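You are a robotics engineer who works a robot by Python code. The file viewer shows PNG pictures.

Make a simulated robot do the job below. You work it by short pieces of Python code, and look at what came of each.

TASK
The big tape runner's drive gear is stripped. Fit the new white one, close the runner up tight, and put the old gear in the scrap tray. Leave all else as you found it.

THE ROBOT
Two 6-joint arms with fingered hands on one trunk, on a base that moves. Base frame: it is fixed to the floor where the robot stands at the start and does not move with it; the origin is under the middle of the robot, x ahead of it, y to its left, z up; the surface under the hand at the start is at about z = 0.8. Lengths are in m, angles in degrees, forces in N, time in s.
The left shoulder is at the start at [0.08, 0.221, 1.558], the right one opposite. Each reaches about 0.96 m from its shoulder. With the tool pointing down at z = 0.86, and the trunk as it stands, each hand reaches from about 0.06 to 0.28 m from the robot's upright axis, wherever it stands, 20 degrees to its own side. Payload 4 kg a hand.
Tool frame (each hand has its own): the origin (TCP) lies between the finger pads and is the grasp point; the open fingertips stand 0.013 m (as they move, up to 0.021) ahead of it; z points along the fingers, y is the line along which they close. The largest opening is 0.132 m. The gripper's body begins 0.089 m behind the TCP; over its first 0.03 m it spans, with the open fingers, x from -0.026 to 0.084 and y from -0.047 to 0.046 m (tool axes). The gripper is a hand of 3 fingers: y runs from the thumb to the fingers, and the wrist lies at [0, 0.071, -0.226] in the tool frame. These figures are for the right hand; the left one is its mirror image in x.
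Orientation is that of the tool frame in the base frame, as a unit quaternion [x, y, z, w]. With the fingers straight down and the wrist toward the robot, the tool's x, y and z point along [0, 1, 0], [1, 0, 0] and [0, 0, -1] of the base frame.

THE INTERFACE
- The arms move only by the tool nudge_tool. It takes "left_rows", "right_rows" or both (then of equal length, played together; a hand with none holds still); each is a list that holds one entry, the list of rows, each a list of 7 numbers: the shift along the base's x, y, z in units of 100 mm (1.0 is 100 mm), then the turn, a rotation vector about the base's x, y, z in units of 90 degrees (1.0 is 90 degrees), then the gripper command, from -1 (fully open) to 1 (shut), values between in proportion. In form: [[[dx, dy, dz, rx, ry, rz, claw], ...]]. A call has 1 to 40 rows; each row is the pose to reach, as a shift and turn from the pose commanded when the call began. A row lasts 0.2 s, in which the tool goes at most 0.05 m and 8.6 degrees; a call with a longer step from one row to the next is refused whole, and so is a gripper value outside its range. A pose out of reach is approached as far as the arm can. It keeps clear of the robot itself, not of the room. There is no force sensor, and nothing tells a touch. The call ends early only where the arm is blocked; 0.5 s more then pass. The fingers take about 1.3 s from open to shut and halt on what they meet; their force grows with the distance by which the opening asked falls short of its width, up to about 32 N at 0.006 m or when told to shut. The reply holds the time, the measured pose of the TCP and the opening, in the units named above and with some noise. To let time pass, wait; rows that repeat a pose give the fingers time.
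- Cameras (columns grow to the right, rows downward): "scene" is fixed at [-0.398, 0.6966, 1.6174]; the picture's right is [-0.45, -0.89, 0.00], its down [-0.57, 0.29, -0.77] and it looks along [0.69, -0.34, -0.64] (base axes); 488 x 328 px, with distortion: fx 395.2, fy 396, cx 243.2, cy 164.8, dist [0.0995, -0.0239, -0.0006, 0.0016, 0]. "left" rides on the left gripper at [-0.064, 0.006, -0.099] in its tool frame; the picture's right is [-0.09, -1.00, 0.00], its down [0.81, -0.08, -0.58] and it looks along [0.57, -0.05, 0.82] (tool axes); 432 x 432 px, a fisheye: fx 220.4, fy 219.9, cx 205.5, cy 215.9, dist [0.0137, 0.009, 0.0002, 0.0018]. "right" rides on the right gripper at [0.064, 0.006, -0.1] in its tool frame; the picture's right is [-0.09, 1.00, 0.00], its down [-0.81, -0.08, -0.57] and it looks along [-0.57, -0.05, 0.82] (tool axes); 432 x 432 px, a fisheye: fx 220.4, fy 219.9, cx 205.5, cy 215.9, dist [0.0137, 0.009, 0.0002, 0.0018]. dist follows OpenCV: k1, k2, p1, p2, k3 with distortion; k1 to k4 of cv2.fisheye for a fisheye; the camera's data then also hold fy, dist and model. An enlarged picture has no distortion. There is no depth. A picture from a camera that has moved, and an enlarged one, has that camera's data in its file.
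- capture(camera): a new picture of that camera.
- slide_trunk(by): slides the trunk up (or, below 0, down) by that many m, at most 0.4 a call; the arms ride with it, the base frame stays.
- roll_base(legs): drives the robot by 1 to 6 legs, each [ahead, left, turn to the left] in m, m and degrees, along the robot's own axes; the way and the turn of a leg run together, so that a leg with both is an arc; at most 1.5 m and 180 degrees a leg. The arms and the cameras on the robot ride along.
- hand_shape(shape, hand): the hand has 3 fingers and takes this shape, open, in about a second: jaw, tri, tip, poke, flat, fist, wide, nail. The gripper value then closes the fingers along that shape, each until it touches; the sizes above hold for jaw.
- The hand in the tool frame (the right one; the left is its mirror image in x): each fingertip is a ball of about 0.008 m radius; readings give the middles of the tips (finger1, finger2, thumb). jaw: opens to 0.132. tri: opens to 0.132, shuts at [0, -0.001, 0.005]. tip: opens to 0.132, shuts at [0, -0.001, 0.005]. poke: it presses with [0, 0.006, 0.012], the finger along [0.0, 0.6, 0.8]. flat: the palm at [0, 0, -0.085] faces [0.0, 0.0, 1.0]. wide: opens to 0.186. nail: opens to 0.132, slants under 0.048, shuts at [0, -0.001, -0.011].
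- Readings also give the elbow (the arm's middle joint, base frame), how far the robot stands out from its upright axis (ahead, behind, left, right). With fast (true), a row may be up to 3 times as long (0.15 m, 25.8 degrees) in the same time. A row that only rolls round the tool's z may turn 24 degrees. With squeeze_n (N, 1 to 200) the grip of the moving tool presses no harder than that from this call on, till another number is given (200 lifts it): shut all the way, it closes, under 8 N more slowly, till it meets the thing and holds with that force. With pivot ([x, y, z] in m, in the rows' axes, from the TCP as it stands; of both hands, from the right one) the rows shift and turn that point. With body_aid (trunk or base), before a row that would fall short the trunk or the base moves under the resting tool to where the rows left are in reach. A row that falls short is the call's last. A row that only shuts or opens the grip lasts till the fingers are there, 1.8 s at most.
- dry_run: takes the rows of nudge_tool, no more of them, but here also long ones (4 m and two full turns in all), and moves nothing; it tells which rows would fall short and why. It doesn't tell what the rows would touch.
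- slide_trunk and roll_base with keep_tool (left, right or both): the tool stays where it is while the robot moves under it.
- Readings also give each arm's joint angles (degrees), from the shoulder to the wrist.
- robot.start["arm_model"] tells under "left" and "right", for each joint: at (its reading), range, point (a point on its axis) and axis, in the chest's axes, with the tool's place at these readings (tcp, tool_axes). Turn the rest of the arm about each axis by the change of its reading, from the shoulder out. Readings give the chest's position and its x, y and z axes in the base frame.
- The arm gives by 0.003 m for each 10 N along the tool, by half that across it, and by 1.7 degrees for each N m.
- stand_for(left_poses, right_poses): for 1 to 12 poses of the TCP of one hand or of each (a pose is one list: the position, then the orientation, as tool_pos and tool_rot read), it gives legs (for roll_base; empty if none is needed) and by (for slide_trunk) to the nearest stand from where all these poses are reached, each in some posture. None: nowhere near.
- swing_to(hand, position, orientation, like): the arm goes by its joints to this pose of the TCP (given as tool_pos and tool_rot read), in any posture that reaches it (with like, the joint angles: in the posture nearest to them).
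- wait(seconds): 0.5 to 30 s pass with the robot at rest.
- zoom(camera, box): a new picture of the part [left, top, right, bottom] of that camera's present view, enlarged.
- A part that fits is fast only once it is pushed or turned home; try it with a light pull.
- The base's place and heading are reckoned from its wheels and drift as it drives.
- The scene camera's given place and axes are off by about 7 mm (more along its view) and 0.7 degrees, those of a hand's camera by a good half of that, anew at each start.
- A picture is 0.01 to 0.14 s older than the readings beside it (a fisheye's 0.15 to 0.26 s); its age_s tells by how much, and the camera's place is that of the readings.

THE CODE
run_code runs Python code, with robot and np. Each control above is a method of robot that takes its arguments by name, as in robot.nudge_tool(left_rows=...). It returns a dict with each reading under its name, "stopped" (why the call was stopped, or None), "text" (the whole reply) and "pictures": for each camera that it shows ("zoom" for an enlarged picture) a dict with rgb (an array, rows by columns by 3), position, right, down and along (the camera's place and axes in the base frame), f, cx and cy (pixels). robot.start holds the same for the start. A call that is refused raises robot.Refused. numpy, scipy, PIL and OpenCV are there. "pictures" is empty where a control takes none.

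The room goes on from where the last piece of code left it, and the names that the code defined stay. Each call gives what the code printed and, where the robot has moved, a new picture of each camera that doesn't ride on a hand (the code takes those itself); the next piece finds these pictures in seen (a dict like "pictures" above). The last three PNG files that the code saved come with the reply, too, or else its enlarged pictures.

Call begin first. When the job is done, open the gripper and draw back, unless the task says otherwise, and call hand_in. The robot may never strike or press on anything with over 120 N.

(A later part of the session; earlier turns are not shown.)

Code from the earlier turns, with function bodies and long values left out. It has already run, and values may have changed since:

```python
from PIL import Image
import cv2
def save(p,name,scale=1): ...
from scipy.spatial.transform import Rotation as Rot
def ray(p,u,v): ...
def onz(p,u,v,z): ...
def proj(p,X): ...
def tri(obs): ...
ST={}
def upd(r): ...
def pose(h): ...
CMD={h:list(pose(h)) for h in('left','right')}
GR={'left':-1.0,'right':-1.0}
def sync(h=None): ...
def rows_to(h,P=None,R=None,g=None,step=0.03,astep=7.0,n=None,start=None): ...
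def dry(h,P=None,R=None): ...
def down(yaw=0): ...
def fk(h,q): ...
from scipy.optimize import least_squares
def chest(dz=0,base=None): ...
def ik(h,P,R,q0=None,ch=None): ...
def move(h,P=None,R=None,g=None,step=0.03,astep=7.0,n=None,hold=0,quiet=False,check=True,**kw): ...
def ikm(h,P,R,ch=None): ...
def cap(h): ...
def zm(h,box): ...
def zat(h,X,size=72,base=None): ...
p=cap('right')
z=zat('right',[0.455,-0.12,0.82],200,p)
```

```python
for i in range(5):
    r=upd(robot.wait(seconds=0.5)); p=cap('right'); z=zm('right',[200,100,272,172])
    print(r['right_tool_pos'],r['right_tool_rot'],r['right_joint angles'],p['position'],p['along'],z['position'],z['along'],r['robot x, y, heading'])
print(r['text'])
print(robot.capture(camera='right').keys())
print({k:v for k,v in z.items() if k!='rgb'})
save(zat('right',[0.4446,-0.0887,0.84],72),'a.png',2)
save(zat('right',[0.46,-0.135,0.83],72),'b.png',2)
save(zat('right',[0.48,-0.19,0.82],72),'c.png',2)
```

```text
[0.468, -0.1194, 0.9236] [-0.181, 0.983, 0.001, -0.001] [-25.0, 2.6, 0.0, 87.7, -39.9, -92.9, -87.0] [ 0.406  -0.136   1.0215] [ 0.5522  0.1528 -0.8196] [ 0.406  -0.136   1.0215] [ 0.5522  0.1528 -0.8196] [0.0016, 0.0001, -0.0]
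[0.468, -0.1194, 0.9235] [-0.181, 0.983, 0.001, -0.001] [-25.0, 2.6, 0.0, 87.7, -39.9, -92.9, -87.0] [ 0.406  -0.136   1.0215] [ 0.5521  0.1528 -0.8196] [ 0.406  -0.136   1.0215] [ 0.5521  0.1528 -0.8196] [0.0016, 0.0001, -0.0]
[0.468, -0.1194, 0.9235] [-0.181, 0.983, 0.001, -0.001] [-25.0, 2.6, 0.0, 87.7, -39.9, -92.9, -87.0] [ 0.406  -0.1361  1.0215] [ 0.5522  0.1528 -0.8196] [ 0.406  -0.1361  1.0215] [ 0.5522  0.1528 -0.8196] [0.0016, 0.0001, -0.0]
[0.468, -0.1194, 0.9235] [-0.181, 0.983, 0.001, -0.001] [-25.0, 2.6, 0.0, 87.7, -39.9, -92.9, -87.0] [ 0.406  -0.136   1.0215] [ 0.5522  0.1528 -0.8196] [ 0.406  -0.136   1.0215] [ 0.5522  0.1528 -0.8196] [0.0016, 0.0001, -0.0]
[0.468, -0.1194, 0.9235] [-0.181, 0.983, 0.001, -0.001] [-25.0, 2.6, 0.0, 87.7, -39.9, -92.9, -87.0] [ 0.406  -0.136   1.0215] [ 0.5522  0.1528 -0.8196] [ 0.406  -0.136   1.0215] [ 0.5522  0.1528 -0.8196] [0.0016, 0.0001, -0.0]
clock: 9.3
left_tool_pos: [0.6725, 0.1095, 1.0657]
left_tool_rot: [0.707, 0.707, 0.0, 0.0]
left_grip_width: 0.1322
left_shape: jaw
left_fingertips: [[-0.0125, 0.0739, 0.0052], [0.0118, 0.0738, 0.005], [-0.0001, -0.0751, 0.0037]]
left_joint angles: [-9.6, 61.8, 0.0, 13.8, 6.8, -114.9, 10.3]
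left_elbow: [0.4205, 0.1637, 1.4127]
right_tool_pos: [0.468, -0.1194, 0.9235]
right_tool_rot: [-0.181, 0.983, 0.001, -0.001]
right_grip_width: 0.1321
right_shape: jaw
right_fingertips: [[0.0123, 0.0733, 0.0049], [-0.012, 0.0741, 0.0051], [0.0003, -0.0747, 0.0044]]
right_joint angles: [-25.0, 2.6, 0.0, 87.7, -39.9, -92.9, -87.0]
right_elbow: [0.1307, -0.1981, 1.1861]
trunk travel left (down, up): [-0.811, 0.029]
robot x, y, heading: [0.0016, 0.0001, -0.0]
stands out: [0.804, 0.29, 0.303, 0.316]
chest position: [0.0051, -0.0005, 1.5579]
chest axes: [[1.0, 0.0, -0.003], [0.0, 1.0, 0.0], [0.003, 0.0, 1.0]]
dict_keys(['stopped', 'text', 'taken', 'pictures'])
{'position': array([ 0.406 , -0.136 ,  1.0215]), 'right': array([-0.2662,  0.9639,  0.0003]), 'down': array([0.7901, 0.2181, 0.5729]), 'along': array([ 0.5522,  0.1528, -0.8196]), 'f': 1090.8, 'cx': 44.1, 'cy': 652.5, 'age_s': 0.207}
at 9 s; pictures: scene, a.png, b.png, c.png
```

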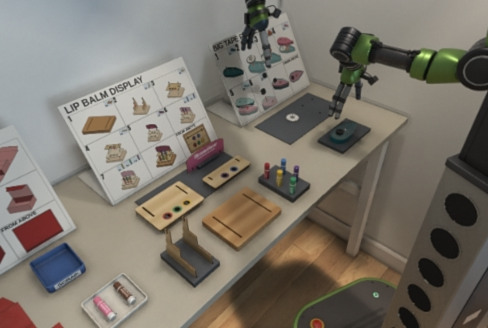

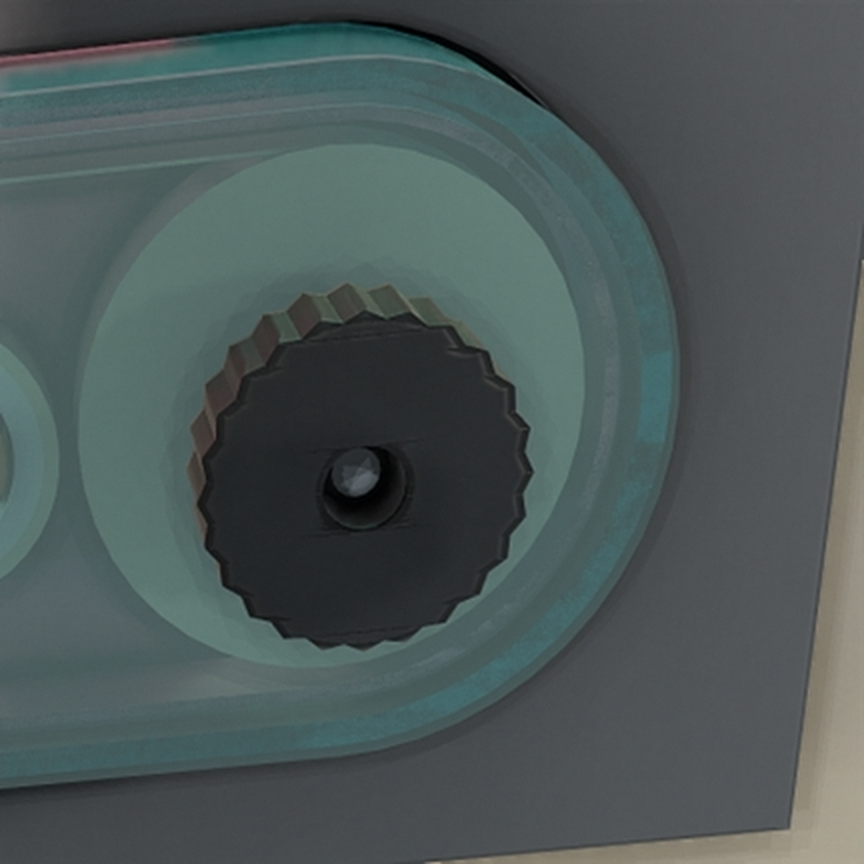

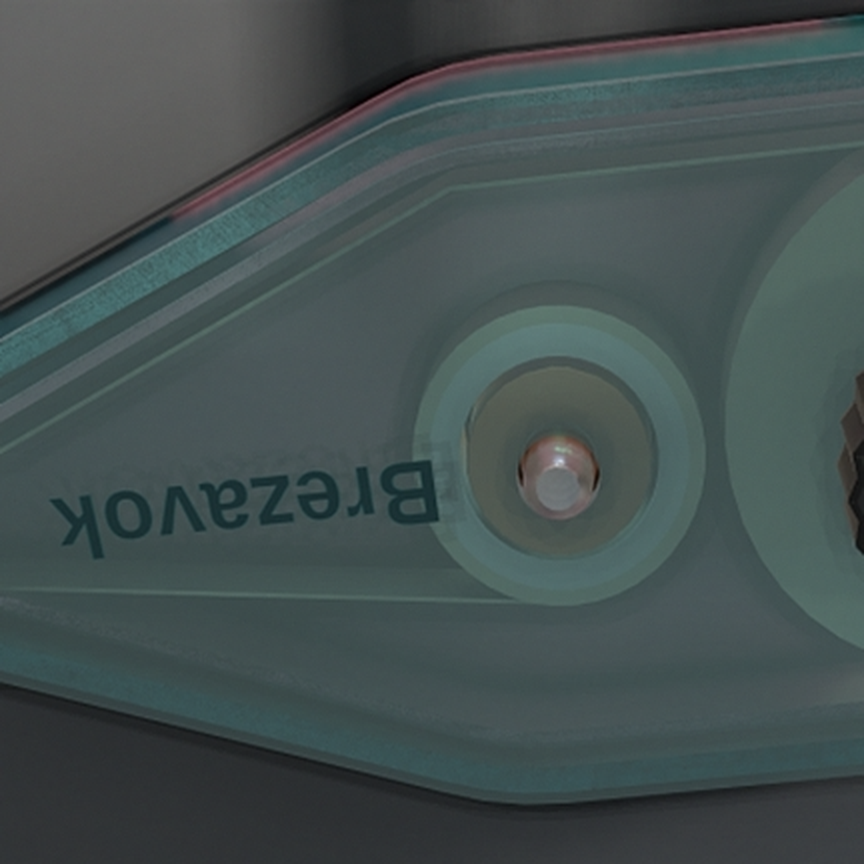

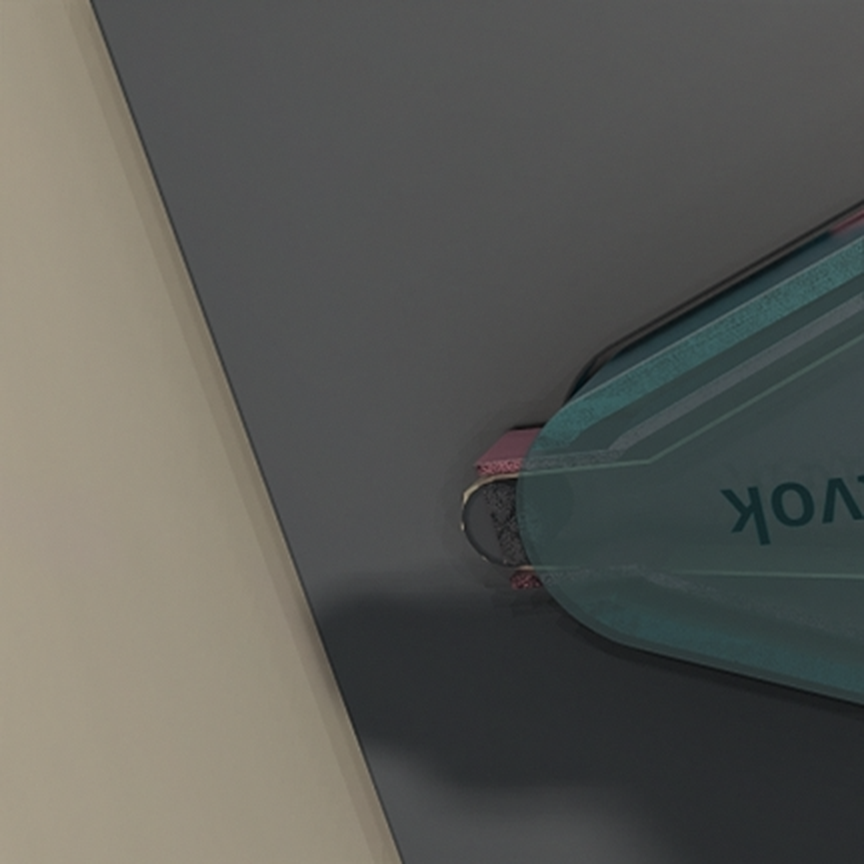

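```python
def goto(h,P=None,R=None,g=None,tol=0.0003,iters=2,quiet=False,**kw):
    """free-air move with correction; CMD is re-based on the measured pose"""
    P=CMD[h][0] if P is None else np.array(P,float); R=CMD[h][1] if R is None else R
    r=move(h,P,R,g,quiet=True,**kw)
    for i in range(iters):
        upd(robot.wait(seconds=0.5))
        p,q=pose(h)
        if np.linalg.norm(p-P)<tol and np.degrees((q*R.inv()).magnitude())<0.25: break
        if np.linalg.norm(p-P)>0.008: print('large error',p-P); break
        ang=np.degrees((q*R.inv()).magnitude())
        CMD[h]=[p,q if ang>=0.25 else R]
        r=move(h,P,R,g,quiet=True,check=False)
    p,q=pose(h)
    if not quiet: print(h,'at',p,'err mm',((p-P)*1000).round(1),'rot err',np.degrees((q*R.inv()).as_rotvec()).round(2),'w',ST[h+'_grip_width'],'t',ST['clock'])
    return r
p=cap('right')
NC=[onz(p,u/2,v/2,0.812) for u,v in[(203,207),(576,163),(569,351),(248,379)]]
MC=[onz(p,u/2,v/2,0.80) for u,v in[(195,457),(254,594)]]
print(np.array(NC),np.array(MC))
FEAT=NC+[np.array(x) for x in([0.6651,0.1207,0.8],[0.5227,0.0826,0.8])]+MC+[np.array([0.6339,-0.022,0.81]),np.array([0.4446,-0.0887,0.84]),np.array([0.458,-0.13,0.835])]
VIEWS={'right':[],'left':[]}
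def collect(h,feat=None):
    upd(robot.wait(seconds=0.6))
    b=cap(h); d={'base':b,'z':{},'pose':pose(h)}
    for i,X in enumerate(FEAT if feat is None else feat):
        u,v=proj(b,X)[0]
        if np.hypot(u-205.5,v-216)<215 and 25<u<407 and 20<v<340: d['z'][i]=zat(h,X,72,b)
    VIEWS[h].append(d); return d
def tilt(yaw,ax=0,ay=0): return down(yaw)*Rot.from_euler('xy',[ax,ay],degrees=True)
sync('right')
collect('right')
for P,R in [([0.47,-0.12,0.91],down(141)),([0.48,-0.12,0.91],down(171)),([0.50,-0.12,0.92],tilt(150,0,-15)),([0.43,-0.12,0.91],tilt(120,0,-20)),([0.47,-0.13,0.895],down(81))]:
    goto('right',P,R); collect('right')
def sheet(ps,name,cols=3,size=432):
    rows=int(np.ceil(len(ps)/cols)); im=Image.new('RGB',(cols*size,rows*size))
    for i,p in enumerate(ps):
        a=p['rgb'] if isinstance(p,dict) else p
        im.paste(Image.fromarray(np.asarray(a).astype(np.uint8)).resize((size,size),Image.LANCZOS),((i%cols)*size,(i//cols)*size))
    im.save(name)
sheet([d['base'] for d in VIEWS['right']],'a.png')
```

```text
[[ 0.4459 -0.2291  0.812 ]
 [ 0.3812 -0.064   0.812 ]
 [ 0.4732 -0.0291  0.812 ]
 [ 0.5366 -0.1946  0.812 ]] [[ 0.6158 -0.2338  0.8   ]
 [ 0.7724 -0.1865  0.8   ]]
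right at [ 0.4703 -0.1203  0.9116] err mm [ 0.3 -0.3  1.6] rot err [ 0.    0.   -0.18] w 0.1321 t 13.5
right at [ 0.4793 -0.1193  0.9096] err mm [-0.7  0.7 -0.4] rot err [0.03 0.32 0.08] w 0.1321 t 17.5
right at [ 0.502  -0.1206  0.92  ] err mm [ 2.  -0.6  0. ] rot err [ 0.14 -0.32  0.04] w 0.1321 t 21.5
right at [ 0.4292 -0.1196  0.91  ] err mm [-0.8  0.4  0. ] rot err [-0.06  0.18  0.14] w 0.1321 t 25.5
right at [ 0.4701 -0.1303  0.8951] err mm [ 0.1 -0.3  0.1] rot err [-0.36 -0.2  -0.4 ] w 0.1321 t 30.2
at 31 s; pictures: scene, a.png
```

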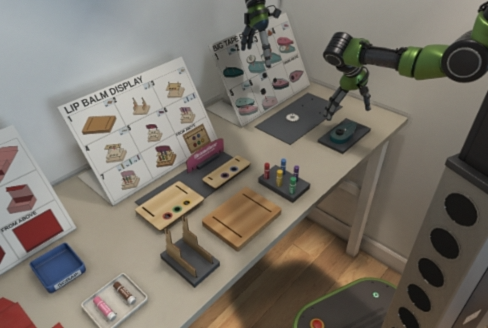

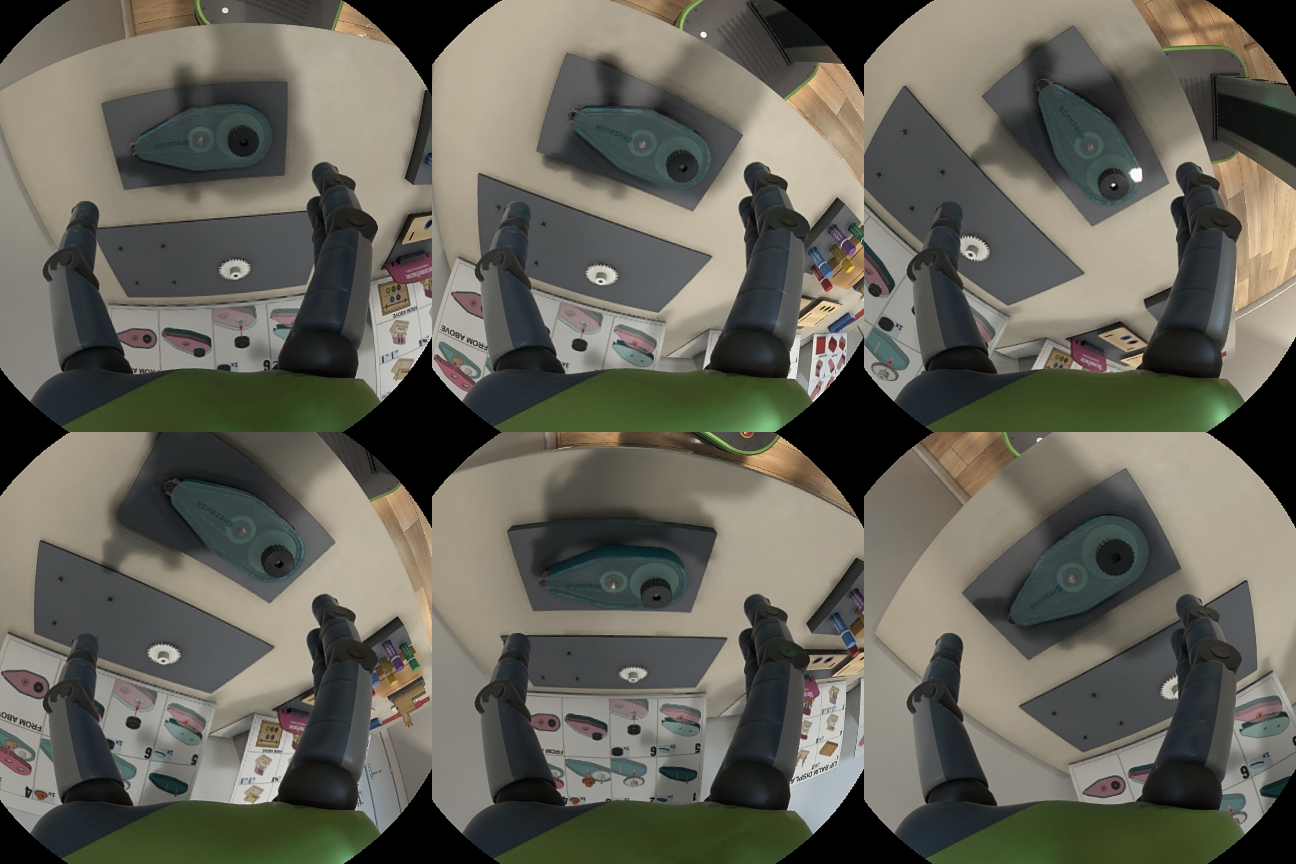

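```python
goto('right',[0.47,-0.12,0.91],down(120),iters=0)
def raw(h,d,n=1):
    r=upd(robot.nudge_tool(**{h+'_rows':[[[d[0]*10,d[1]*10,d[2]*10,0,0,0,GR[h]]]*n]})); return r
p0=pose('right')[0]; acc=np.zeros(3)
for k in range(3):
    upd(robot.wait(seconds=0.5)); print('wait',((pose('right')[0]-p0)*1000).round(1))
for d in ([0,0,0],[0.001,0,0],[0.001,0,0],[0.001,0,0],[-0.001,0,0],[-0.001,0,0],[0,0.001,0],[0,0.001,0],[0,-0.001,0],[0,0,0.001],[0,0,0.001],[0,0,-0.001],[0,0,-0.001],[0,0,-0.001],[0,0,0]):
    raw('right',d); acc+=d; a=(pose('right')[0]-p0)*1000; t=ST['clock']
    upd(robot.wait(seconds=0.5)); b=(pose('right')[0]-p0)*1000
    upd(robot.wait(seconds=1)); print(acc*1000,a.round(1),b.round(1),((pose('right')[0]-p0)*1000).round(1),t)
CMD['right'][0]=CMD['right'][0]+acc
```

```text
right at [ 0.4697 -0.1205  0.9111] err mm [-0.3 -0.5  1.1] rot err [ 0.03 -0.11 -0.34] w 0.1321 t 32.4
wait [0.2 0.1 0. ]
wait [ 0.1  0.  -0.1]
wait [0.1 0.1 0. ]
[0. 0. 0.] [0.2 0.1 0. ] [0.2 0.1 0. ] [0.1 0.1 0. ] 34.1
[1. 0. 0.] [ 0.8 -0.1 -0.9] [ 0.9 -0.2 -0.9] [ 0.8 -0.2 -0.9] 36.1
[2. 0. 0.] [1.2 0.2 0.2] [1.3 0.1 0.2] [1.2 0.1 0.2] 38.0
[3. 0. 0.] [ 2.8 -1.  -0.8] [ 3.  -0.9 -0.9] [ 3.  -1.  -0.9] 40.2
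[2. 0. 0.] [ 3.  -1.  -0.9] [ 3.  -1.  -0.9] [ 3.  -1.  -0.9] 41.9
[1. 0. 0.] [ 3.7  0.5 -0.6] [ 3.5  0.5 -0.7] [ 3.6  0.5 -0.6] 43.9
[1. 1. 0.] [ 1.4  0.7 -1.9] [ 1.2  0.8 -2.1] [ 1.3  0.8 -2. ] 45.8
[1. 2. 0.] [ 2.5  1.2 -1.4] [ 2.5  1.3 -1.4] [ 2.5  1.3 -1.5] 47.8
[1. 1. 0.] [ 2.2  0.9 -1.1] [ 1.7  1.3 -1.8] [ 1.7  1.3 -1.8] 49.7
[1. 1. 1.] [ 1.9  1.4 -0.3] [ 1.9  1.5 -0.2] [ 1.9  1.5 -0.3] 51.7
[1. 1. 2.] [2.3 0.4 0.8] [2.3 0.9 1. ] [2.2 0.9 0.9] 53.8
[1. 1. 1.] [1.9 0.5 0.3] [ 1.1 -0.1 -0.9] [ 1.2  0.  -0.8] 55.8
[1. 1. 0.] [ 2.1  0.8 -0.7] [ 2.3  0.8 -0.7] [ 2.2  0.8 -0.7] 57.8
[ 1.  1. -1.] [ 0.7 -0.3 -2.6] [ 0.6 -0.4 -2.7] [ 0.7 -0.4 -2.7] 59.8
[ 1.  1. -1.] [ 0.7 -0.4 -2.7] [ 0.7 -0.4 -2.7] [ 0.7 -0.4 -2.7] 61.5
at 63 s; pictures: scene
```

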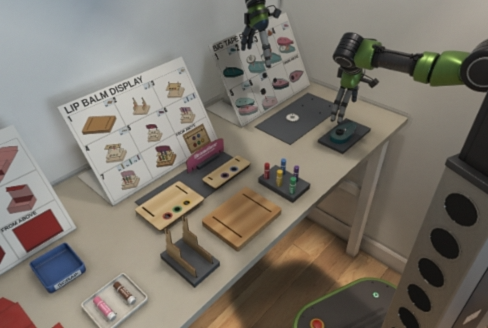

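```python
from scipy import ndimage as ndi
from scipy.spatial import ConvexHull
CAL={'right':np.zeros(6),'left':np.zeros(6)}
def cor(p,d):
    if isinstance(d,str): d=CAL[d]
    A=np.stack([p['right'],p['down'],p['along']],1)
    U,_,Vt=np.linalg.svd(A);A=U@Vt
    B=A@Rot.from_rotvec(d[3:]).as_matrix()
    q=dict(p); q['position']=np.array(p['position'])+A@d[:3]; q['right'],q['down'],q['along']=B[:,0],B[:,1],B[:,2]; return q
def boxpts(b):
    x,y,yaw,W,L,zt,zb=b; c,s=np.cos(yaw),np.sin(yaw)
    q=np.array([[-W/2,-L/2],[-W/2,L/2],[W/2,L/2],[W/2,-L/2]])@np.array([[c,s],[-s,c]])+[x,y]
    return q
def sil_edges(b,cam):
    q=boxpts(b); E=[]
    for i in range(4):
        a,c=q[i],q[(i+1)%4]; n=(a+c)/2-b[:2]; vis=(cam[:2]-a)@n>0
        z=b[6] if vis else b[5]
        E.append((i,vis,np.r_[a,z],np.r_[c,z]))
    return E
def gray(p):
    if 'g' not in p: p['g']=ndi.gaussian_filter(np.asarray(p['rgb']).astype(float).mean(2),0.8)
    return p['g']
def findedge(g,pt,nrm,rng,pol=1,tang=2,minc=4):
    s=np.arange(-rng,rng+.01,0.5); t=np.array([-nrm[1],nrm[0]])
    pr=0
    for k in range(-tang,tang+1):
        c=pt+k*t+s[:,None]*nrm
        if c.min()<1 or c[:,0].max()>g.shape[1]-2 or c[:,1].max()>g.shape[0]-2: return None
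        pr=pr+ndi.map_coordinates(g,[c[:,1],c[:,0]],order=1)
    pr/=2*tang+1; d=np.gradient(pr)*2; d=d*pol if pol else np.abs(d)
    i=np.argmax(d)
    if i<2 or i>len(s)-3 or d[i]<minc: return None
    w=np.maximum(d[i-2:i+3]-d[i]*0.4,0); off=(w*s[i-2:i+3]).sum()/w.sum()
    return pt+off*nrm
def measure_box(p,d,b,rng,N=60):
    g=gray(p); q=cor(p,d); out=[]
    cen=proj(q,[b[0],b[1],b[5]])[0]
    for i,vis,A,B in sil_edges(b,q['position']):
        ts=np.linspace(0.03,0.97,N); X=A+(B-A)*ts[:,None]
        ok=((X-q['position'])@q['along'])>0.03
        uv=proj(q,X); uv2=proj(q,X+(B-A)*1e-3)
        no=np.r_[(A[:2]+B[:2])/2-b[:2],0]; uvo=proj(q,X+no*1e-3)
        for k in range(N):
            if not ok[k]: continue
            t=uv2[k]-uv[k]; t/=np.linalg.norm(t); n=np.array([-t[1],t[0]])
            if n@(uvo[k]-uv[k])<0: n=-n
            e=findedge(g,uv[k],n,rng,1)
            if e is not None:
                o,w=ray(p,*e); Ax=np.stack([p['right'],p['down'],p['along']],1)
                out.append((i,vis,Ax.T@w))
    return out
def fitboxes(pics,d0,boxes,rng,N,fixcal=False,fs=0.002):
    obs=[]
    for p in pics:
        for j,b in enumerate(boxes):
            m=measure_box(p,d0,b,rng,N)
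            for i in range(4):
                w=[x[2] for x in m if x[0]==i]
                if len(w)>=3: obs.append((p,j,i,[x[1] for x in m if x[0]==i][0],np.array(w)))
    def unpack(x):
        d=d0 if fixcal else x[:6]
        return d,[np.r_[x[6:12],x[18]],np.r_[x[12:18],x[18]]]
    def f(x):
        d,bs=unpack(x); qs=[boxpts(b) for b in bs]; res=[]; cache={}
        for p,j,i,vis,w in obs:
            if id(p) not in cache: cache[id(p)]=cor(p,d)
            q=cache[id(p)]; z=bs[j][6] if vis else bs[j][5]
            A=np.r_[qs[j][i],z]-q['position'];B=np.r_[qs[j][(i+1)%4],z]-q['position']; n=np.cross(A,B); n/=np.linalg.norm(n)
            res.append(w@np.array([q['right']@n,q['down']@n,q['along']@n]))
        res.append(np.r_[x[:3]*0.02,x[3:6]*0.01,(x[17]-x[18]-0.002)*0.1])
        return np.concatenate(res)
    x0=np.r_[d0,boxes[0][:6],boxes[1][:6],boxes[0][6]]
    s=least_squares(f,x0,loss='cauchy',f_scale=fs,x_scale=0.001)
    r=f(s.x); print('n',len(r),'median abs mrad',np.median(np.abs(r))*1000)
    d,bs=unpack(s.x); return d,bs
nc=np.mean(NC,0)
NB=np.array([nc[0],nc[1],np.radians(21),0.098,0.177,0.812,0.80]); MB=np.array([0.645,-0.058,np.radians(18),0.155,0.335,0.802,0.8])
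d=np.zeros(6);bs=[NB,MB]
for rng in (12,6,3):
    d,bs=fitboxes([v['base'] for v in VIEWS['right']],d,bs,rng,25,fs=0.005); print(d,bs)
zp=[z for v in VIEWS['right'] for i,z in v['z'].items() if i<8]
for rng in (14,5):
    d,bs=fitboxes(zp,d,bs,rng,80,fs=0.0007); print(d,bs)
```

```text
n 1096 median abs mrad 1.248235301779441
[ 0.0037 -0.0001 -0.0027 -0.01   -0.0025  0.0145] [array([ 0.4589, -0.1259,  0.3562,  0.1   ,  0.179 ,  0.8126,  0.801 ]), array([ 0.6357, -0.0602,  0.3528,  0.1619,  0.325 ,  0.8063,  0.801 ])]
n 1127 median abs mrad 1.031867035319055
[ 0.0034  0.0005 -0.0028 -0.0081 -0.0006  0.014 ] [array([ 0.459 , -0.1259,  0.3576,  0.1   ,  0.1792,  0.8127,  0.8011]), array([ 0.6355, -0.0598,  0.355 ,  0.162 ,  0.3262,  0.8055,  0.8011])]
n 1090 median abs mrad 0.9558117163687371
[ 0.0034  0.0003 -0.0023 -0.0083  0.      0.0134] [array([ 0.4589, -0.1258,  0.3583,  0.0998,  0.1787,  0.8127,  0.8012]), array([ 0.635 , -0.0598,  0.3557,  0.1617,  0.3255,  0.8055,  0.8012])]
n 2968 median abs mrad 0.550002621134022
[ 0.0034  0.0009 -0.0038 -0.0026 -0.0049  0.0175] [array([ 0.4588, -0.1258,  0.3531,  0.1011,  0.1811,  0.8113,  0.8005]), array([ 0.637 , -0.0601,  0.3509,  0.1646,  0.3302,  0.8034,  0.8005])]
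n 2644 median abs mrad 0.41147674005893803
[ 0.0035  0.0008 -0.0042 -0.0026 -0.0052  0.0173] [array([ 0.4587, -0.1258,  0.3532,  0.1013,  0.1814,  0.811 ,  0.8004]), array([ 0.6373, -0.06  ,  0.3511,  0.1653,  0.3312,  0.8031,  0.8004])]
at 63 s; pictures: none, as the robot has not moved
```

```python
for rng in (14,8,4):
    d,bs=fitboxes(zp,d,bs,rng,120,fs=0.0005); print(d,bs)
CAL['right']=d;NB,MB=bs
def draw(p,pts,h=None,col=(255,0,0),scale=2,img=None,line=False,r=1):
    q=cor(p,h) if h is not None else p
    if img is None: img=cv2.resize(np.asarray(p['rgb']).astype(np.uint8),None,fx=scale,fy=scale,interpolation=cv2.INTER_CUBIC)
    uv=(proj(q,pts)+0.5)*scale-0.5
    uv=uv[np.all(np.abs(uv)<1e4,1)]
    if line: cv2.polylines(img,[np.round(uv*16).astype(np.int32)],False,col,1,cv2.LINE_AA,4)
    else:
        for u,v in uv: cv2.circle(img,(int(round(u*16)),int(round(v*16))),r*16,col,-1,cv2.LINE_AA,4)
    return img
ims=[]
for v in VIEWS['right']:
    for i in (0,2):
        if i in v['z']:
            q=boxpts(NB); pts=np.array([np.r_[q[k]+(q[(k+1)%4]-q[k])*t,NB[5]] for k in range(4) for t in np.linspace(0,1,30)])
            ims.append(draw(v['z'][i],pts,'right',scale=1))
sheet(ims,'a.png',4,324)
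sheet([v['z'][10] for v in VIEWS['right']],'b.png')
sheet([v['z'][9] for v in VIEWS['right']],'c.png')
```

```text
n 4428 median abs mrad 0.48121368791248853
[ 0.0034  0.0011 -0.004  -0.0019 -0.0049  0.0174] [array([ 0.4588, -0.1258,  0.3531,  0.1013,  0.1814,  0.8112,  0.8005]), array([ 0.6373, -0.06  ,  0.3513,  0.1652,  0.331 ,  0.8031,  0.8005])]
n 4251 median abs mrad 0.43589754165792843
[ 0.0034  0.0011 -0.004  -0.0019 -0.0048  0.0173] [array([ 0.4588, -0.1258,  0.3532,  0.1014,  0.1815,  0.8111,  0.8005]), array([ 0.6372, -0.06  ,  0.3513,  0.1651,  0.331 ,  0.8031,  0.8005])]
n 3865 median abs mrad 0.3248815069659772
[ 0.0035  0.0009 -0.0041 -0.0018 -0.0057  0.0175] [array([ 0.4587, -0.1259,  0.3525,  0.1016,  0.1816,  0.8107,  0.8003]), array([ 0.6376, -0.0601,  0.3508,  0.1661,  0.332 ,  0.8024,  0.8003])]
at 63 s; pictures: a.png, b.png, c.png
```

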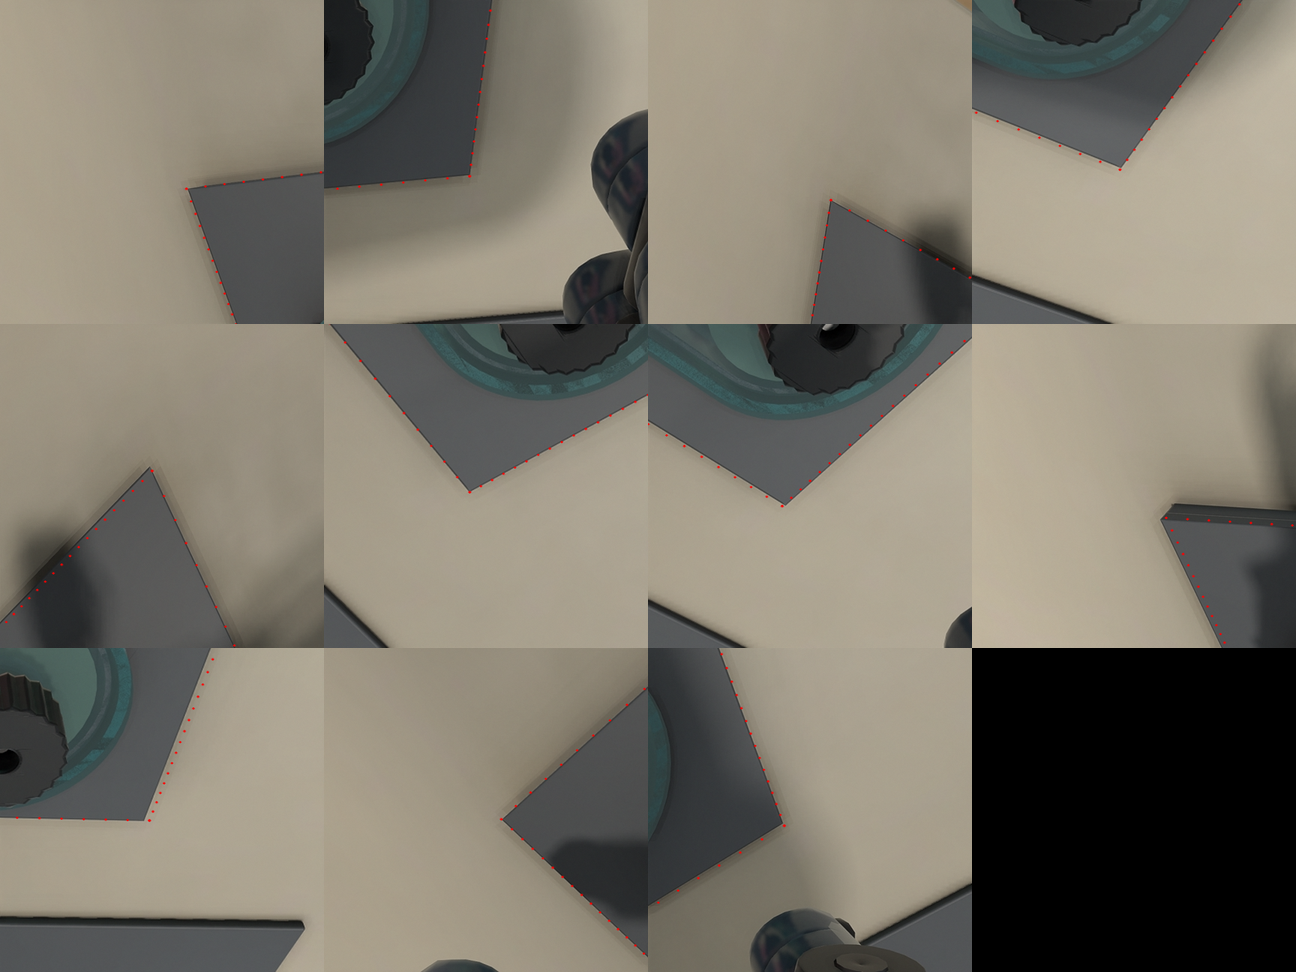

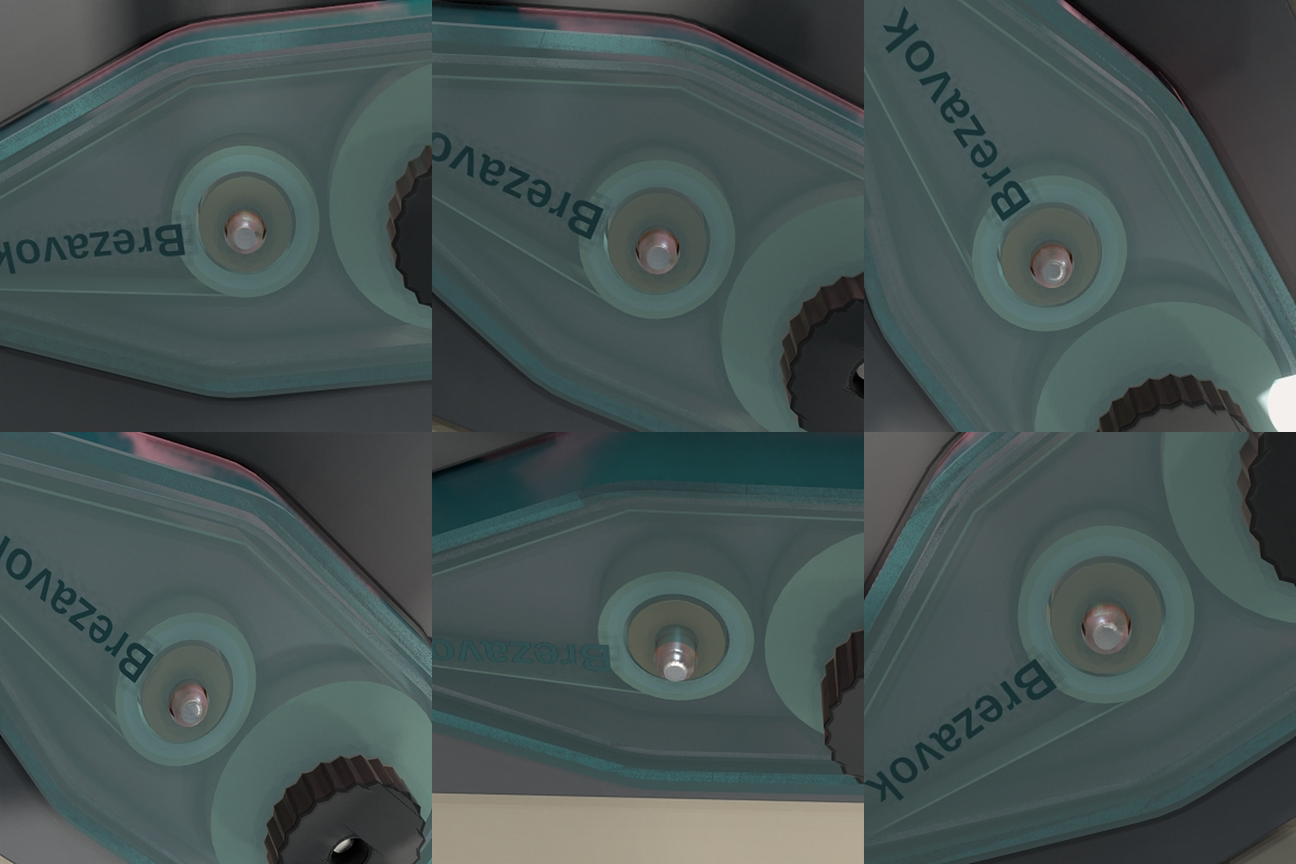

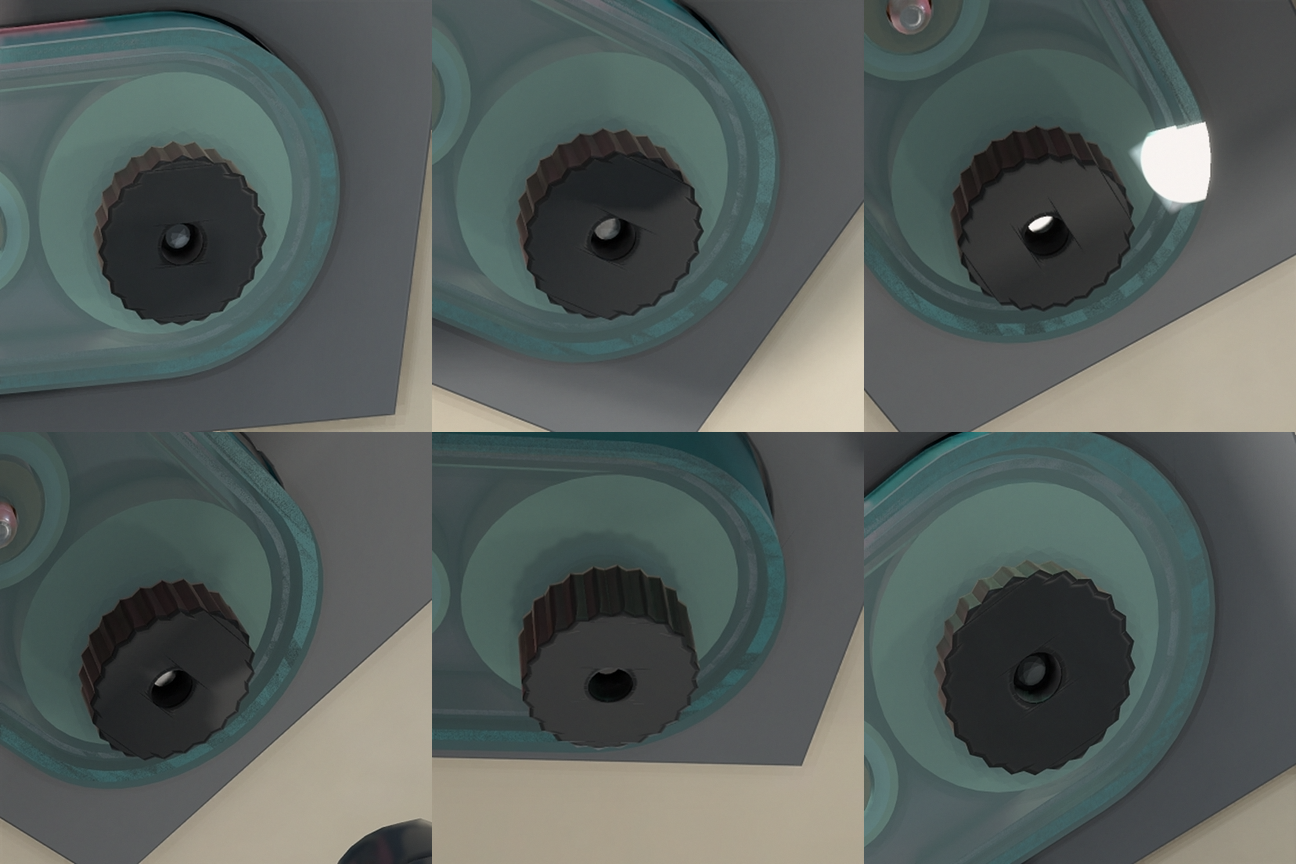

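```python
def getobs(pics,d0,boxes,rng,N):
    obs=[]
    for p in pics:
        for j,b in enumerate(boxes):
            m=measure_box(p,d0,b,rng,N)
            for i in range(4):
                w=np.array([x[2] for x in m if x[0]==i])
                if len(w)<8: continue
                # robust plane through origin
                best=None;rs=np.random.RandomState(0)
                for _ in range(40):
                    a,c=rs.choice(len(w),2,replace=False); n=np.cross(w[a],w[c]); n/=np.linalg.norm(n); inl=np.abs(w@n)<0.0005
                    if best is None or inl.sum()>best.sum(): best=inl
                if best.sum()<8 or best.mean()<0.7: continue
                w=w[best]; n=np.linalg.svd(w)[2][2]; ends=w[[0,-1]]; ends=ends-np.outer(ends@n,n)
                obs.append((p,j,i,[x[1] for x in m if x[0]==i][0],ends))
    return obs
def resid(obs,dfun,bs):
    qs=[boxpts(b) for b in bs];res=[];cache={}
    for p,j,i,vis,w in obs:
        if id(p) not in cache: cache[id(p)]=dfun(p)
        q=cache[id(p)]; z=bs[j][6] if vis else bs[j][5]
        A=np.r_[qs[j][i],z]-q['position'];B=np.r_[qs[j][(i+1)%4],z]-q['position']; n=np.cross(A,B); n/=np.linalg.norm(n)
        res.append(w@np.array([q['right']@n,q['down']@n,q['along']@n]))
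    return np.array(res)
for k,v in enumerate(VIEWS['right']):
    for z in v['z'].values(): z['view']=k
obs=getobs(zp,CAL['right'],[NB,MB],14,120)
def f(x): return np.r_[resid(obs,lambda p:cor(p,x[:6]),[np.r_[x[6:12],x[18]],np.r_[x[12:18],x[18]]]).ravel()]
s=least_squares(f,np.r_[CAL['right'],NB[:6],MB[:6],NB[6]],x_scale=0.001,loss='soft_l1',f_scale=0.002);print(s.x)
r=f(s.x).reshape(-1,2)
for k in range(6): print(k,[(o[1],o[2],int(o[3]),round(float(x.mean()*1000),1)) for o,x in zip(obs,r) if o[0]['view']==k])
```

```text
[ 0.0034  0.0012 -0.0027 -0.0025 -0.0021  0.0148  0.4589 -0.1257  0.3571  0.0995  0.1791  0.8131  0.636  -0.0595  0.3549  0.1628  0.3277  0.8043
  0.8007]
0 [(0, 0, 1, 0.4), (0, 3, 0, 3.5), (0, 0, 1, 1.7), (0, 1, 0, -2.3), (0, 1, 0, -1.7), (0, 2, 0, -1.0), (0, 2, 0, 0.9), (0, 3, 0, 3.1), (1, 0, 1, 0.0), (1, 1, 0, -0.4), (1, 2, 0, -0.4), (1, 0, 1, 0.0), (1, 3, 0, 0.8), (1, 2, 0, 0.9), (1, 3, 0, 0.7)]
1 [(0, 3, 0, 2.2), (0, 0, 0, -0.9), (0, 1, 0, -0.7), (0, 1, 0, -0.9), (0, 2, 0, 1.0), (1, 0, 1, -0.7), (0, 2, 0, -2.5), (0, 3, 0, 2.3), (1, 0, 1, -1.8), (1, 1, 0, -1.1), (1, 2, 0, 0.2), (1, 0, 1, -0.7), (1, 1, 0, -1.0), (1, 0, 1, -1.6), (1, 3, 0, 1.2), (1, 3, 0, 1.5)]
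2 [(0, 0, 0, -1.5), (0, 3, 0, -3.3), (0, 0, 0, -0.6), (0, 1, 0, -0.2), (0, 1, 0, -0.2), (0, 2, 0, -0.8), (1, 0, 1, 1.0), (0, 2, 0, -0.2), (0, 3, 0, -3.2), (1, 0, 1, 1.5), (1, 1, 0, -0.2), (1, 2, 0, -1.3), (1, 0, 1, 0.8), (1, 1, 0, -0.3), (1, 0, 1, 1.9), (1, 3, 0, -4.6)]
3 [(0, 0, 0, -1.3), (0, 1, 0, -2.0), (0, 1, 0, -1.8), (0, 2, 0, 0.2), (1, 0, 1, 0.3), (0, 2, 0, -2.0), (1, 0, 1, -0.5), (1, 1, 0, -1.5), (1, 2, 0, -0.5), (1, 0, 1, -0.0), (1, 1, 0, -1.7), (1, 0, 1, -0.1), (1, 3, 0, -0.9), (1, 2, 0, 0.4), (1, 3, 0, -0.3)]
4 [(0, 0, 1, -0.2), (0, 3, 0, -4.7), (0, 0, 1, 0.5), (0, 1, 0, 4.2), (0, 1, 0, 4.0), (0, 2, 0, 0.4), (1, 0, 1, 0.5), (1, 1, 0, 1.8), (0, 2, 0, 0.9), (0, 3, 0, -3.9), (1, 1, 0, 1.2), (1, 2, 0, -0.5), (1, 0, 1, 1.1), (1, 1, 0, 0.9), (0, 3, 0, -3.7), (1, 2, 0, 0.3)]
5 [(0, 0, 0, 1.2), (0, 3, 0, 2.1), (0, 0, 0, 0.8), (0, 1, 0, 1.7), (0, 1, 0, 1.6), (0, 2, 0, 1.4), (1, 0, 1, -1.2), (0, 2, 0, 1.3), (0, 3, 0, 2.0), (1, 0, 1, -0.1), (1, 1, 0, 0.6), (1, 2, 0, 0.7), (1, 0, 1, -0.6), (1, 1, 0, 0.9), (1, 0, 1, 0.4), (1, 3, 0, 0.1), (1, 2, 0, 0.2), (1, 3, 0, 0.2)]
at 63 s; pictures: none, as the robot has not moved
```

```python
Xf=np.array([0.4587,-0.13,0.835])
b=cap('right');u,v=proj(b,Xf)[0];box=[u-36,v-36,u+36,v+36]
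z0=zm('right',box);g0=gray(z0).astype(np.float32)
uv0=proj(cor(z0,'right'),Xf)[0]; tm=g0[int(uv0[1])-90:int(uv0[1])+90,int(uv0[0])-90:int(uv0[0])+90]
def match(g,tm):
    m=cv2.matchTemplate(g.astype(np.float32),tm,cv2.TM_CCOEFF_NORMED);_,_,_,(x,y)=cv2.minMaxLoc(m)
    dx=(m[y,x-1]-m[y,x+1])/(2*(m[y,x-1]-2*m[y,x]+m[y,x+1]));dy=(m[y-1,x]-m[y+1,x])/(2*(m[y-1,x]-2*m[y,x]+m[y+1,x]))
    return np.array([x+dx,y+dy])
m0=match(g0,tm); acc=np.zeros(3); p0=pose('right')[0]
for d in ([0.001,0,0],[0.001,0,0],[0.001,0,0],[-0.001,0,0],[-0.001,0,0],[-0.001,0,0],[0,0.001,0],[0,0.001,0],[0,0.002,0],[0,-0.001,0],[0,-0.001,0],[0,-0.002,0],[0,-0.003,0],[0,0.003,0]):
    raw('right',d);acc+=d;upd(robot.wait(seconds=0.6))
    z=zm('right',box); uv=uv0+match(gray(z),tm)-m0
    X=onz(cor(z,'right'),*uv,Xf[2])
    print('cmd',acc*1000,'read',((pose('right')[0]-p0)*1000).round(1),'apparent shift of a fixed point',((X-Xf)*1000).round(2)[:2],ST['right_joint angles'])
```

```text
cmd [1. 0. 0.] read [0.7 1.5 1. ] apparent shift of a fixed point [-0.94 -1.46] [-24.6, 1.5, 0.0, 86.6, -39.9, -85.2, -92.4]
cmd [2. 0. 0.] read [3.3 2.6 0.1] apparent shift of a fixed point [-0.58 -1.45] [-24.6, 1.7, 0.0, 86.3, -39.9, -85.1, -92.3]
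cmd [3. 0. 0.] read [3.3 1.9 0. ] apparent shift of a fixed point [-1.53 -1.41] [-24.5, 1.9, 0.0, 86.0, -39.9, -85.0, -92.3]
cmd [2. 0. 0.] read [3.3 1.9 0.6] apparent shift of a fixed point [-2.54 -0.84] [-24.6, 1.7, 0.0, 86.3, -39.9, -85.1, -92.3]
cmd [1. 0. 0.] read [3.  1.4 1. ] apparent shift of a fixed point [-2.57 -0.87] [-24.5, 1.6, 0.0, 86.4, -39.9, -85.1, -92.4]
cmd [0. 0. 0.] read [0.9 0.3 0.9] apparent shift of a fixed point [-1.51  0.15] [-24.6, 1.4, 0.0, 86.7, -39.9, -85.2, -92.4]
cmd [0. 1. 0.] read [0.5 3.2 1. ] apparent shift of a fixed point [-0.76 -0.61] [-24.9, 1.5, 0.0, 86.7, -39.9, -85.4, -92.2]
cmd [0. 2. 0.] read [1.  3.  0.4] apparent shift of a fixed point [-0.49  0.34] [-25.0, 1.6, 0.0, 86.5, -39.9, -85.4, -92.0]
cmd [0. 4. 0.] read [ 0.4  5.8 -0.5] apparent shift of a fixed point [-0.74 -0.99] [-25.3, 1.8, 0.0, 86.2, -39.9, -85.5, -91.8]
cmd [0. 3. 0.] read [ 0.   5.3 -0.2] apparent shift of a fixed point [-0.72 -1.  ] [-25.2, 1.7, 0.0, 86.4, -39.9, -85.5, -91.8]
cmd [0. 2. 0.] read [0.3 3.5 0.6] apparent shift of a fixed point [-1.53 -0.3 ] [-25.0, 1.6, 0.0, 86.6, -39.9, -85.4, -92.1]
cmd [0. 0. 0.] read [1.  1.7 1.3] apparent shift of a fixed point [-1.5  -0.96] [-24.7, 1.5, 0.0, 86.7, -39.9, -85.3, -92.3]
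cmd [ 0. -3.  0.] read [ 0.8 -1.7  0.2] apparent shift of a fixed point [-1.08 -1.25] [-24.2, 1.3, 0.0, 86.9, -39.9, -85.0, -92.7]
cmd [0. 0. 0.] read [0.8 0.3 0.5] apparent shift of a fixed point [-1.2  -1.09] [-24.7, 1.4, 0.0, 86.9, -39.9, -85.3, -92.4]
at 79 s; pictures: scene, 248_zoom.png, 251_zoom.png, 254_zoom.png
```

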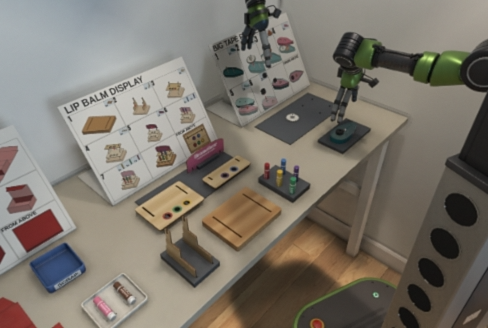

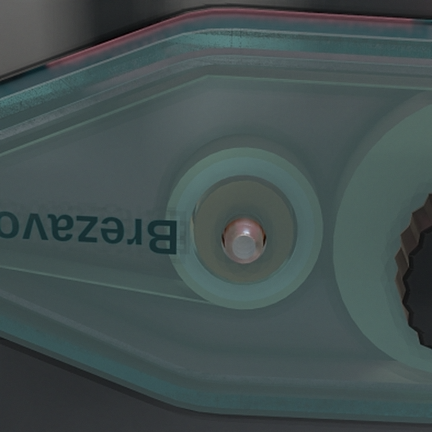

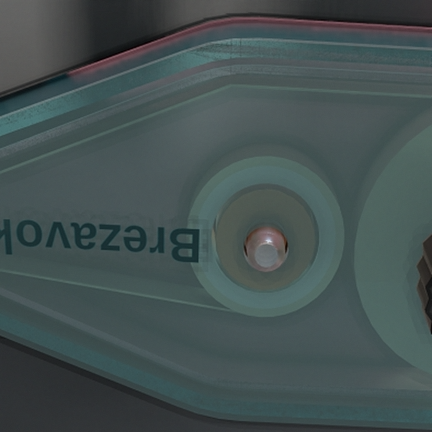

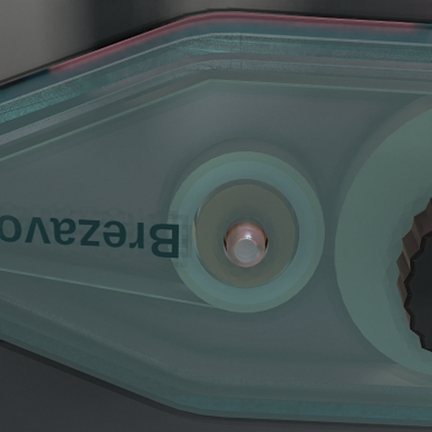

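```python
z0=zm('right',box);g0=gray(z0).astype(np.float32)
uv0=proj(cor(z0,'right'),Xf)[0]; tm=g0[int(uv0[1])-90:int(uv0[1])+90,int(uv0[0])-90:int(uv0[0])+90]
m0=match(g0,tm); acc=np.zeros(3); p0=pose('right')[0]
for d in ([0.001,0,0],[0.001,0,0],[0.001,0,0],[-0.001,0,0],[-0.001,0,0],[-0.001,0,0],[0,0.001,0],[0,0.001,0],[0,0.002,0],[0,-0.001,0],[0,-0.001,0],[0,-0.002,0],[0,-0.003,0],[0,0.003,0],[0.0003,0,0],[0.0003,0,0],[0.0003,0,0],[-0.0009,0,0]):
    raw('right',d);acc+=d;upd(robot.wait(seconds=0.6))
    z=zm('right',box); uv=uv0+match(gray(z),tm)-m0
    X=onz(cor(z0,'right'),*uv,Xf[2])
    print('cmd',acc*1000,'read',((pose('right')[0]-p0)*1000).round(1),'cam',((z['position']-z0['position'])*1000).round(1),((z['along']-z0['along'])*1000).round(1),'true',((Xf-X)*1000).round(2)[:2],ST['chest position'])
save(z,'a.png')
```

```text
cmd [1. 0. 0.] read [ 1.6  1.2 -0.8] cam [ 0.1 -0.1 -0.3] [ 1.9 -1.2  0.9] true [ 0.97 -0.04] [0.006, -0.0004, 1.5588]
cmd [2. 0. 0.] read [ 1.6  1.1 -1. ] cam [ 2.2  0.2 -0.1] [1.6 0.4 1. ] true [ 1.94 -0.1 ] [0.006, -0.0003, 1.5588]
cmd [3. 0. 0.] read [ 3.   0.7 -0.5] cam [3.2 1.2 0.1] [ 1.2 -2.   0.1] true [ 3.06 -0.1 ] [0.006, -0.0004, 1.5588]
cmd [2. 0. 0.] read [2.1 1.8 1.1] cam [1.9 0.8 0.8] [ 2.2 -0.4  1.1] true [2.36 0.77] [0.006, -0.0004, 1.5588]
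cmd [1. 0. 0.] read [-0.9  1.3  0.2] cam [ 0.6  0.3 -0.4] [ 2.1 -1.5  0.9] true [0.88 0.51] [0.006, -0.0004, 1.5588]
cmd [0. 0. 0.] read [-0.4  1.9  0.3] cam [0.1 0.2 0. ] [ 0.3 -1.1 -0.3] true [-0.07  0.57] [0.006, -0.0004, 1.5588]
cmd [0. 1. 0.] read [-0.4  0.9  0.4] cam [0.3 0.7 0.4] [ 0.4 -1.1 -0.2] true [0.22 1.04] [0.006, -0.0004, 1.5588]
cmd [0. 2. 0.] read [-1.1  3.6 -0.4] cam [-0.9  2.8  0.7] [ 0.7 -2.6 -0.4] true [-0.27  2.15] [0.006, -0.0003, 1.5588]
cmd [0. 4. 0.] read [-0.3  4.6  0.5] cam [-0.4  5.9  1.2] [ 0.9 -2.1 -0.2] true [-0.    4.83] [0.006, -0.0004, 1.5588]
cmd [0. 3. 0.] read [-0.1  5.3 -0.6] cam [ 0.5  4.8 -0.9] [ 1.2 -0.9  0.4] true [0.41 3.84] [0.006, -0.0003, 1.5588]
cmd [0. 2. 0.] read [1.  2.7 1.4] cam [0.  3.1 0.4] [0.7 0.2 0.4] true [0.56 2.09] [0.006, -0.0003, 1.5588]
cmd [0. 0. 0.] read [-0.1  0.   2.7] cam [ 0.7  0.4 -0.6] [ 1.2 -1.1  0.4] true [ 0.   -0.16] [0.006, -0.0004, 1.5588]
cmd [ 0. -3.  0.] read [-0.3 -1.7 -0.1] cam [-0.4 -1.6  0.3] [ 1.4 -0.1  0.9] true [-0.22 -2.81] [0.006, -0.0003, 1.5588]
cmd [0. 0. 0.] read [ 0.4  0.1 -0.4] cam [0.1 0.6 0.5] [1.1 0.2 0.7] true [-0.23 -0.25] [0.006, -0.0004, 1.5588]
cmd [0.3 0.  0. ] read [-0.2  1.5  0.3] cam [0.2 1.1 0.8] [1.2 0.2 0.7] true [0.02 0.22] [0.006, -0.0003, 1.5588]
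cmd [0.6 0.  0. ] read [ 2.   1.9 -1.4] cam [ 1.3  1.4 -0.1] [ 1.4 -2.3  0.1] true [0.93 0.68] [0.006, -0.0003, 1.5588]
cmd [0.9 0.  0. ] read [ 2.   1.9 -1.5] cam [ 1.3  1.4 -0.1] [ 1.3 -2.3  0. ] true [0.86 0.63] [0.006, -0.0004, 1.5588]
cmd [0. 0. 0.] read [-1.2  1.6  0.9] cam [-0.8  0.9  0.5] [ 0.6 -0.1  0.3] true [-0.29  0.61] [0.006, -0.0003, 1.5588]
at 99 s; pictures: scene, a.png
```

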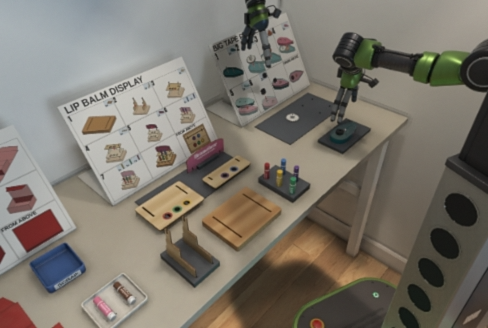

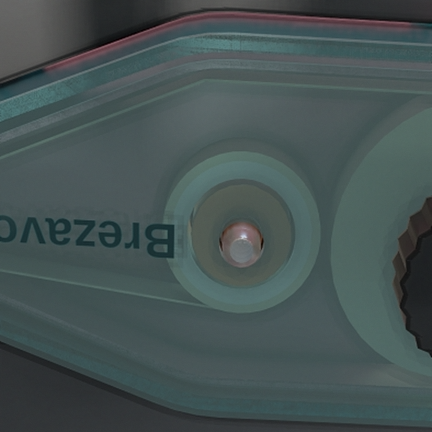

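```python
LOG={'right':[],'left':[]}
def mv(h,P=None,R=None,g=None,**kw):
    r=move(h,P,R,g,**kw); p,q=pose(h)
    LOG[h].append(np.r_[p-CMD[h][0],(q*CMD[h][1].inv()).as_rotvec()]); return r
def rebase(h,n=None):
    e=np.mean(LOG[h][-n:] if n else LOG[h],0); print('rebase',h,(e[:3]*1000).round(2),np.degrees(e[3:]).round(2),'sd',(np.std(LOG[h],0)*1000).round(2))
    CMD[h]=[CMD[h][0]+e[:3],Rot.from_rotvec(e[3:])*CMD[h][1]]; LOG[h]=[]
for P,R in [([0.45,-0.12,0.90],down(100)),([0.45,-0.11,0.885],down(60)),([0.45,-0.11,0.885],tilt(20,-12,0)),([0.45,-0.11,0.885],down(-30)),([0.45,-0.12,0.90],down(-70)),([0.45,-0.13,0.92],down(-100)),([0.45,-0.12,0.90],down(-135))]:
    q,e=ik('right',P,R,ikm('right',P,R)[0]); print(q.round(0),round(e,4))
q,e=ik('right',[0.45,-0.11,0.885],tilt(20,12,0)); print(q.round(0),round(e,4))
```

```text
[-25.   3.   0.  83. 141.  97. 104.] 0.0
[ -23.   11.    0.   71.  -25. -113.  -40.] 0.0
[ -17.    5.    0.   80.   -2. -113.   -3.] 0.0
[ -10.   10.    0.   71.   26. -112.   43.] 0.0
[ -5.   3.   0.  83.  39. -97.  76.] 0.0
[ -3.  -3.   0.  93.  39. -82. 100.] 0.0
[ -9.  -8.   0.  95.  27. -56. 135.] 0.0
[ -17.   13.    0.   66.   -3. -115.   -4.] 0.3265
at 99 s; pictures: none, as the robot has not moved
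```

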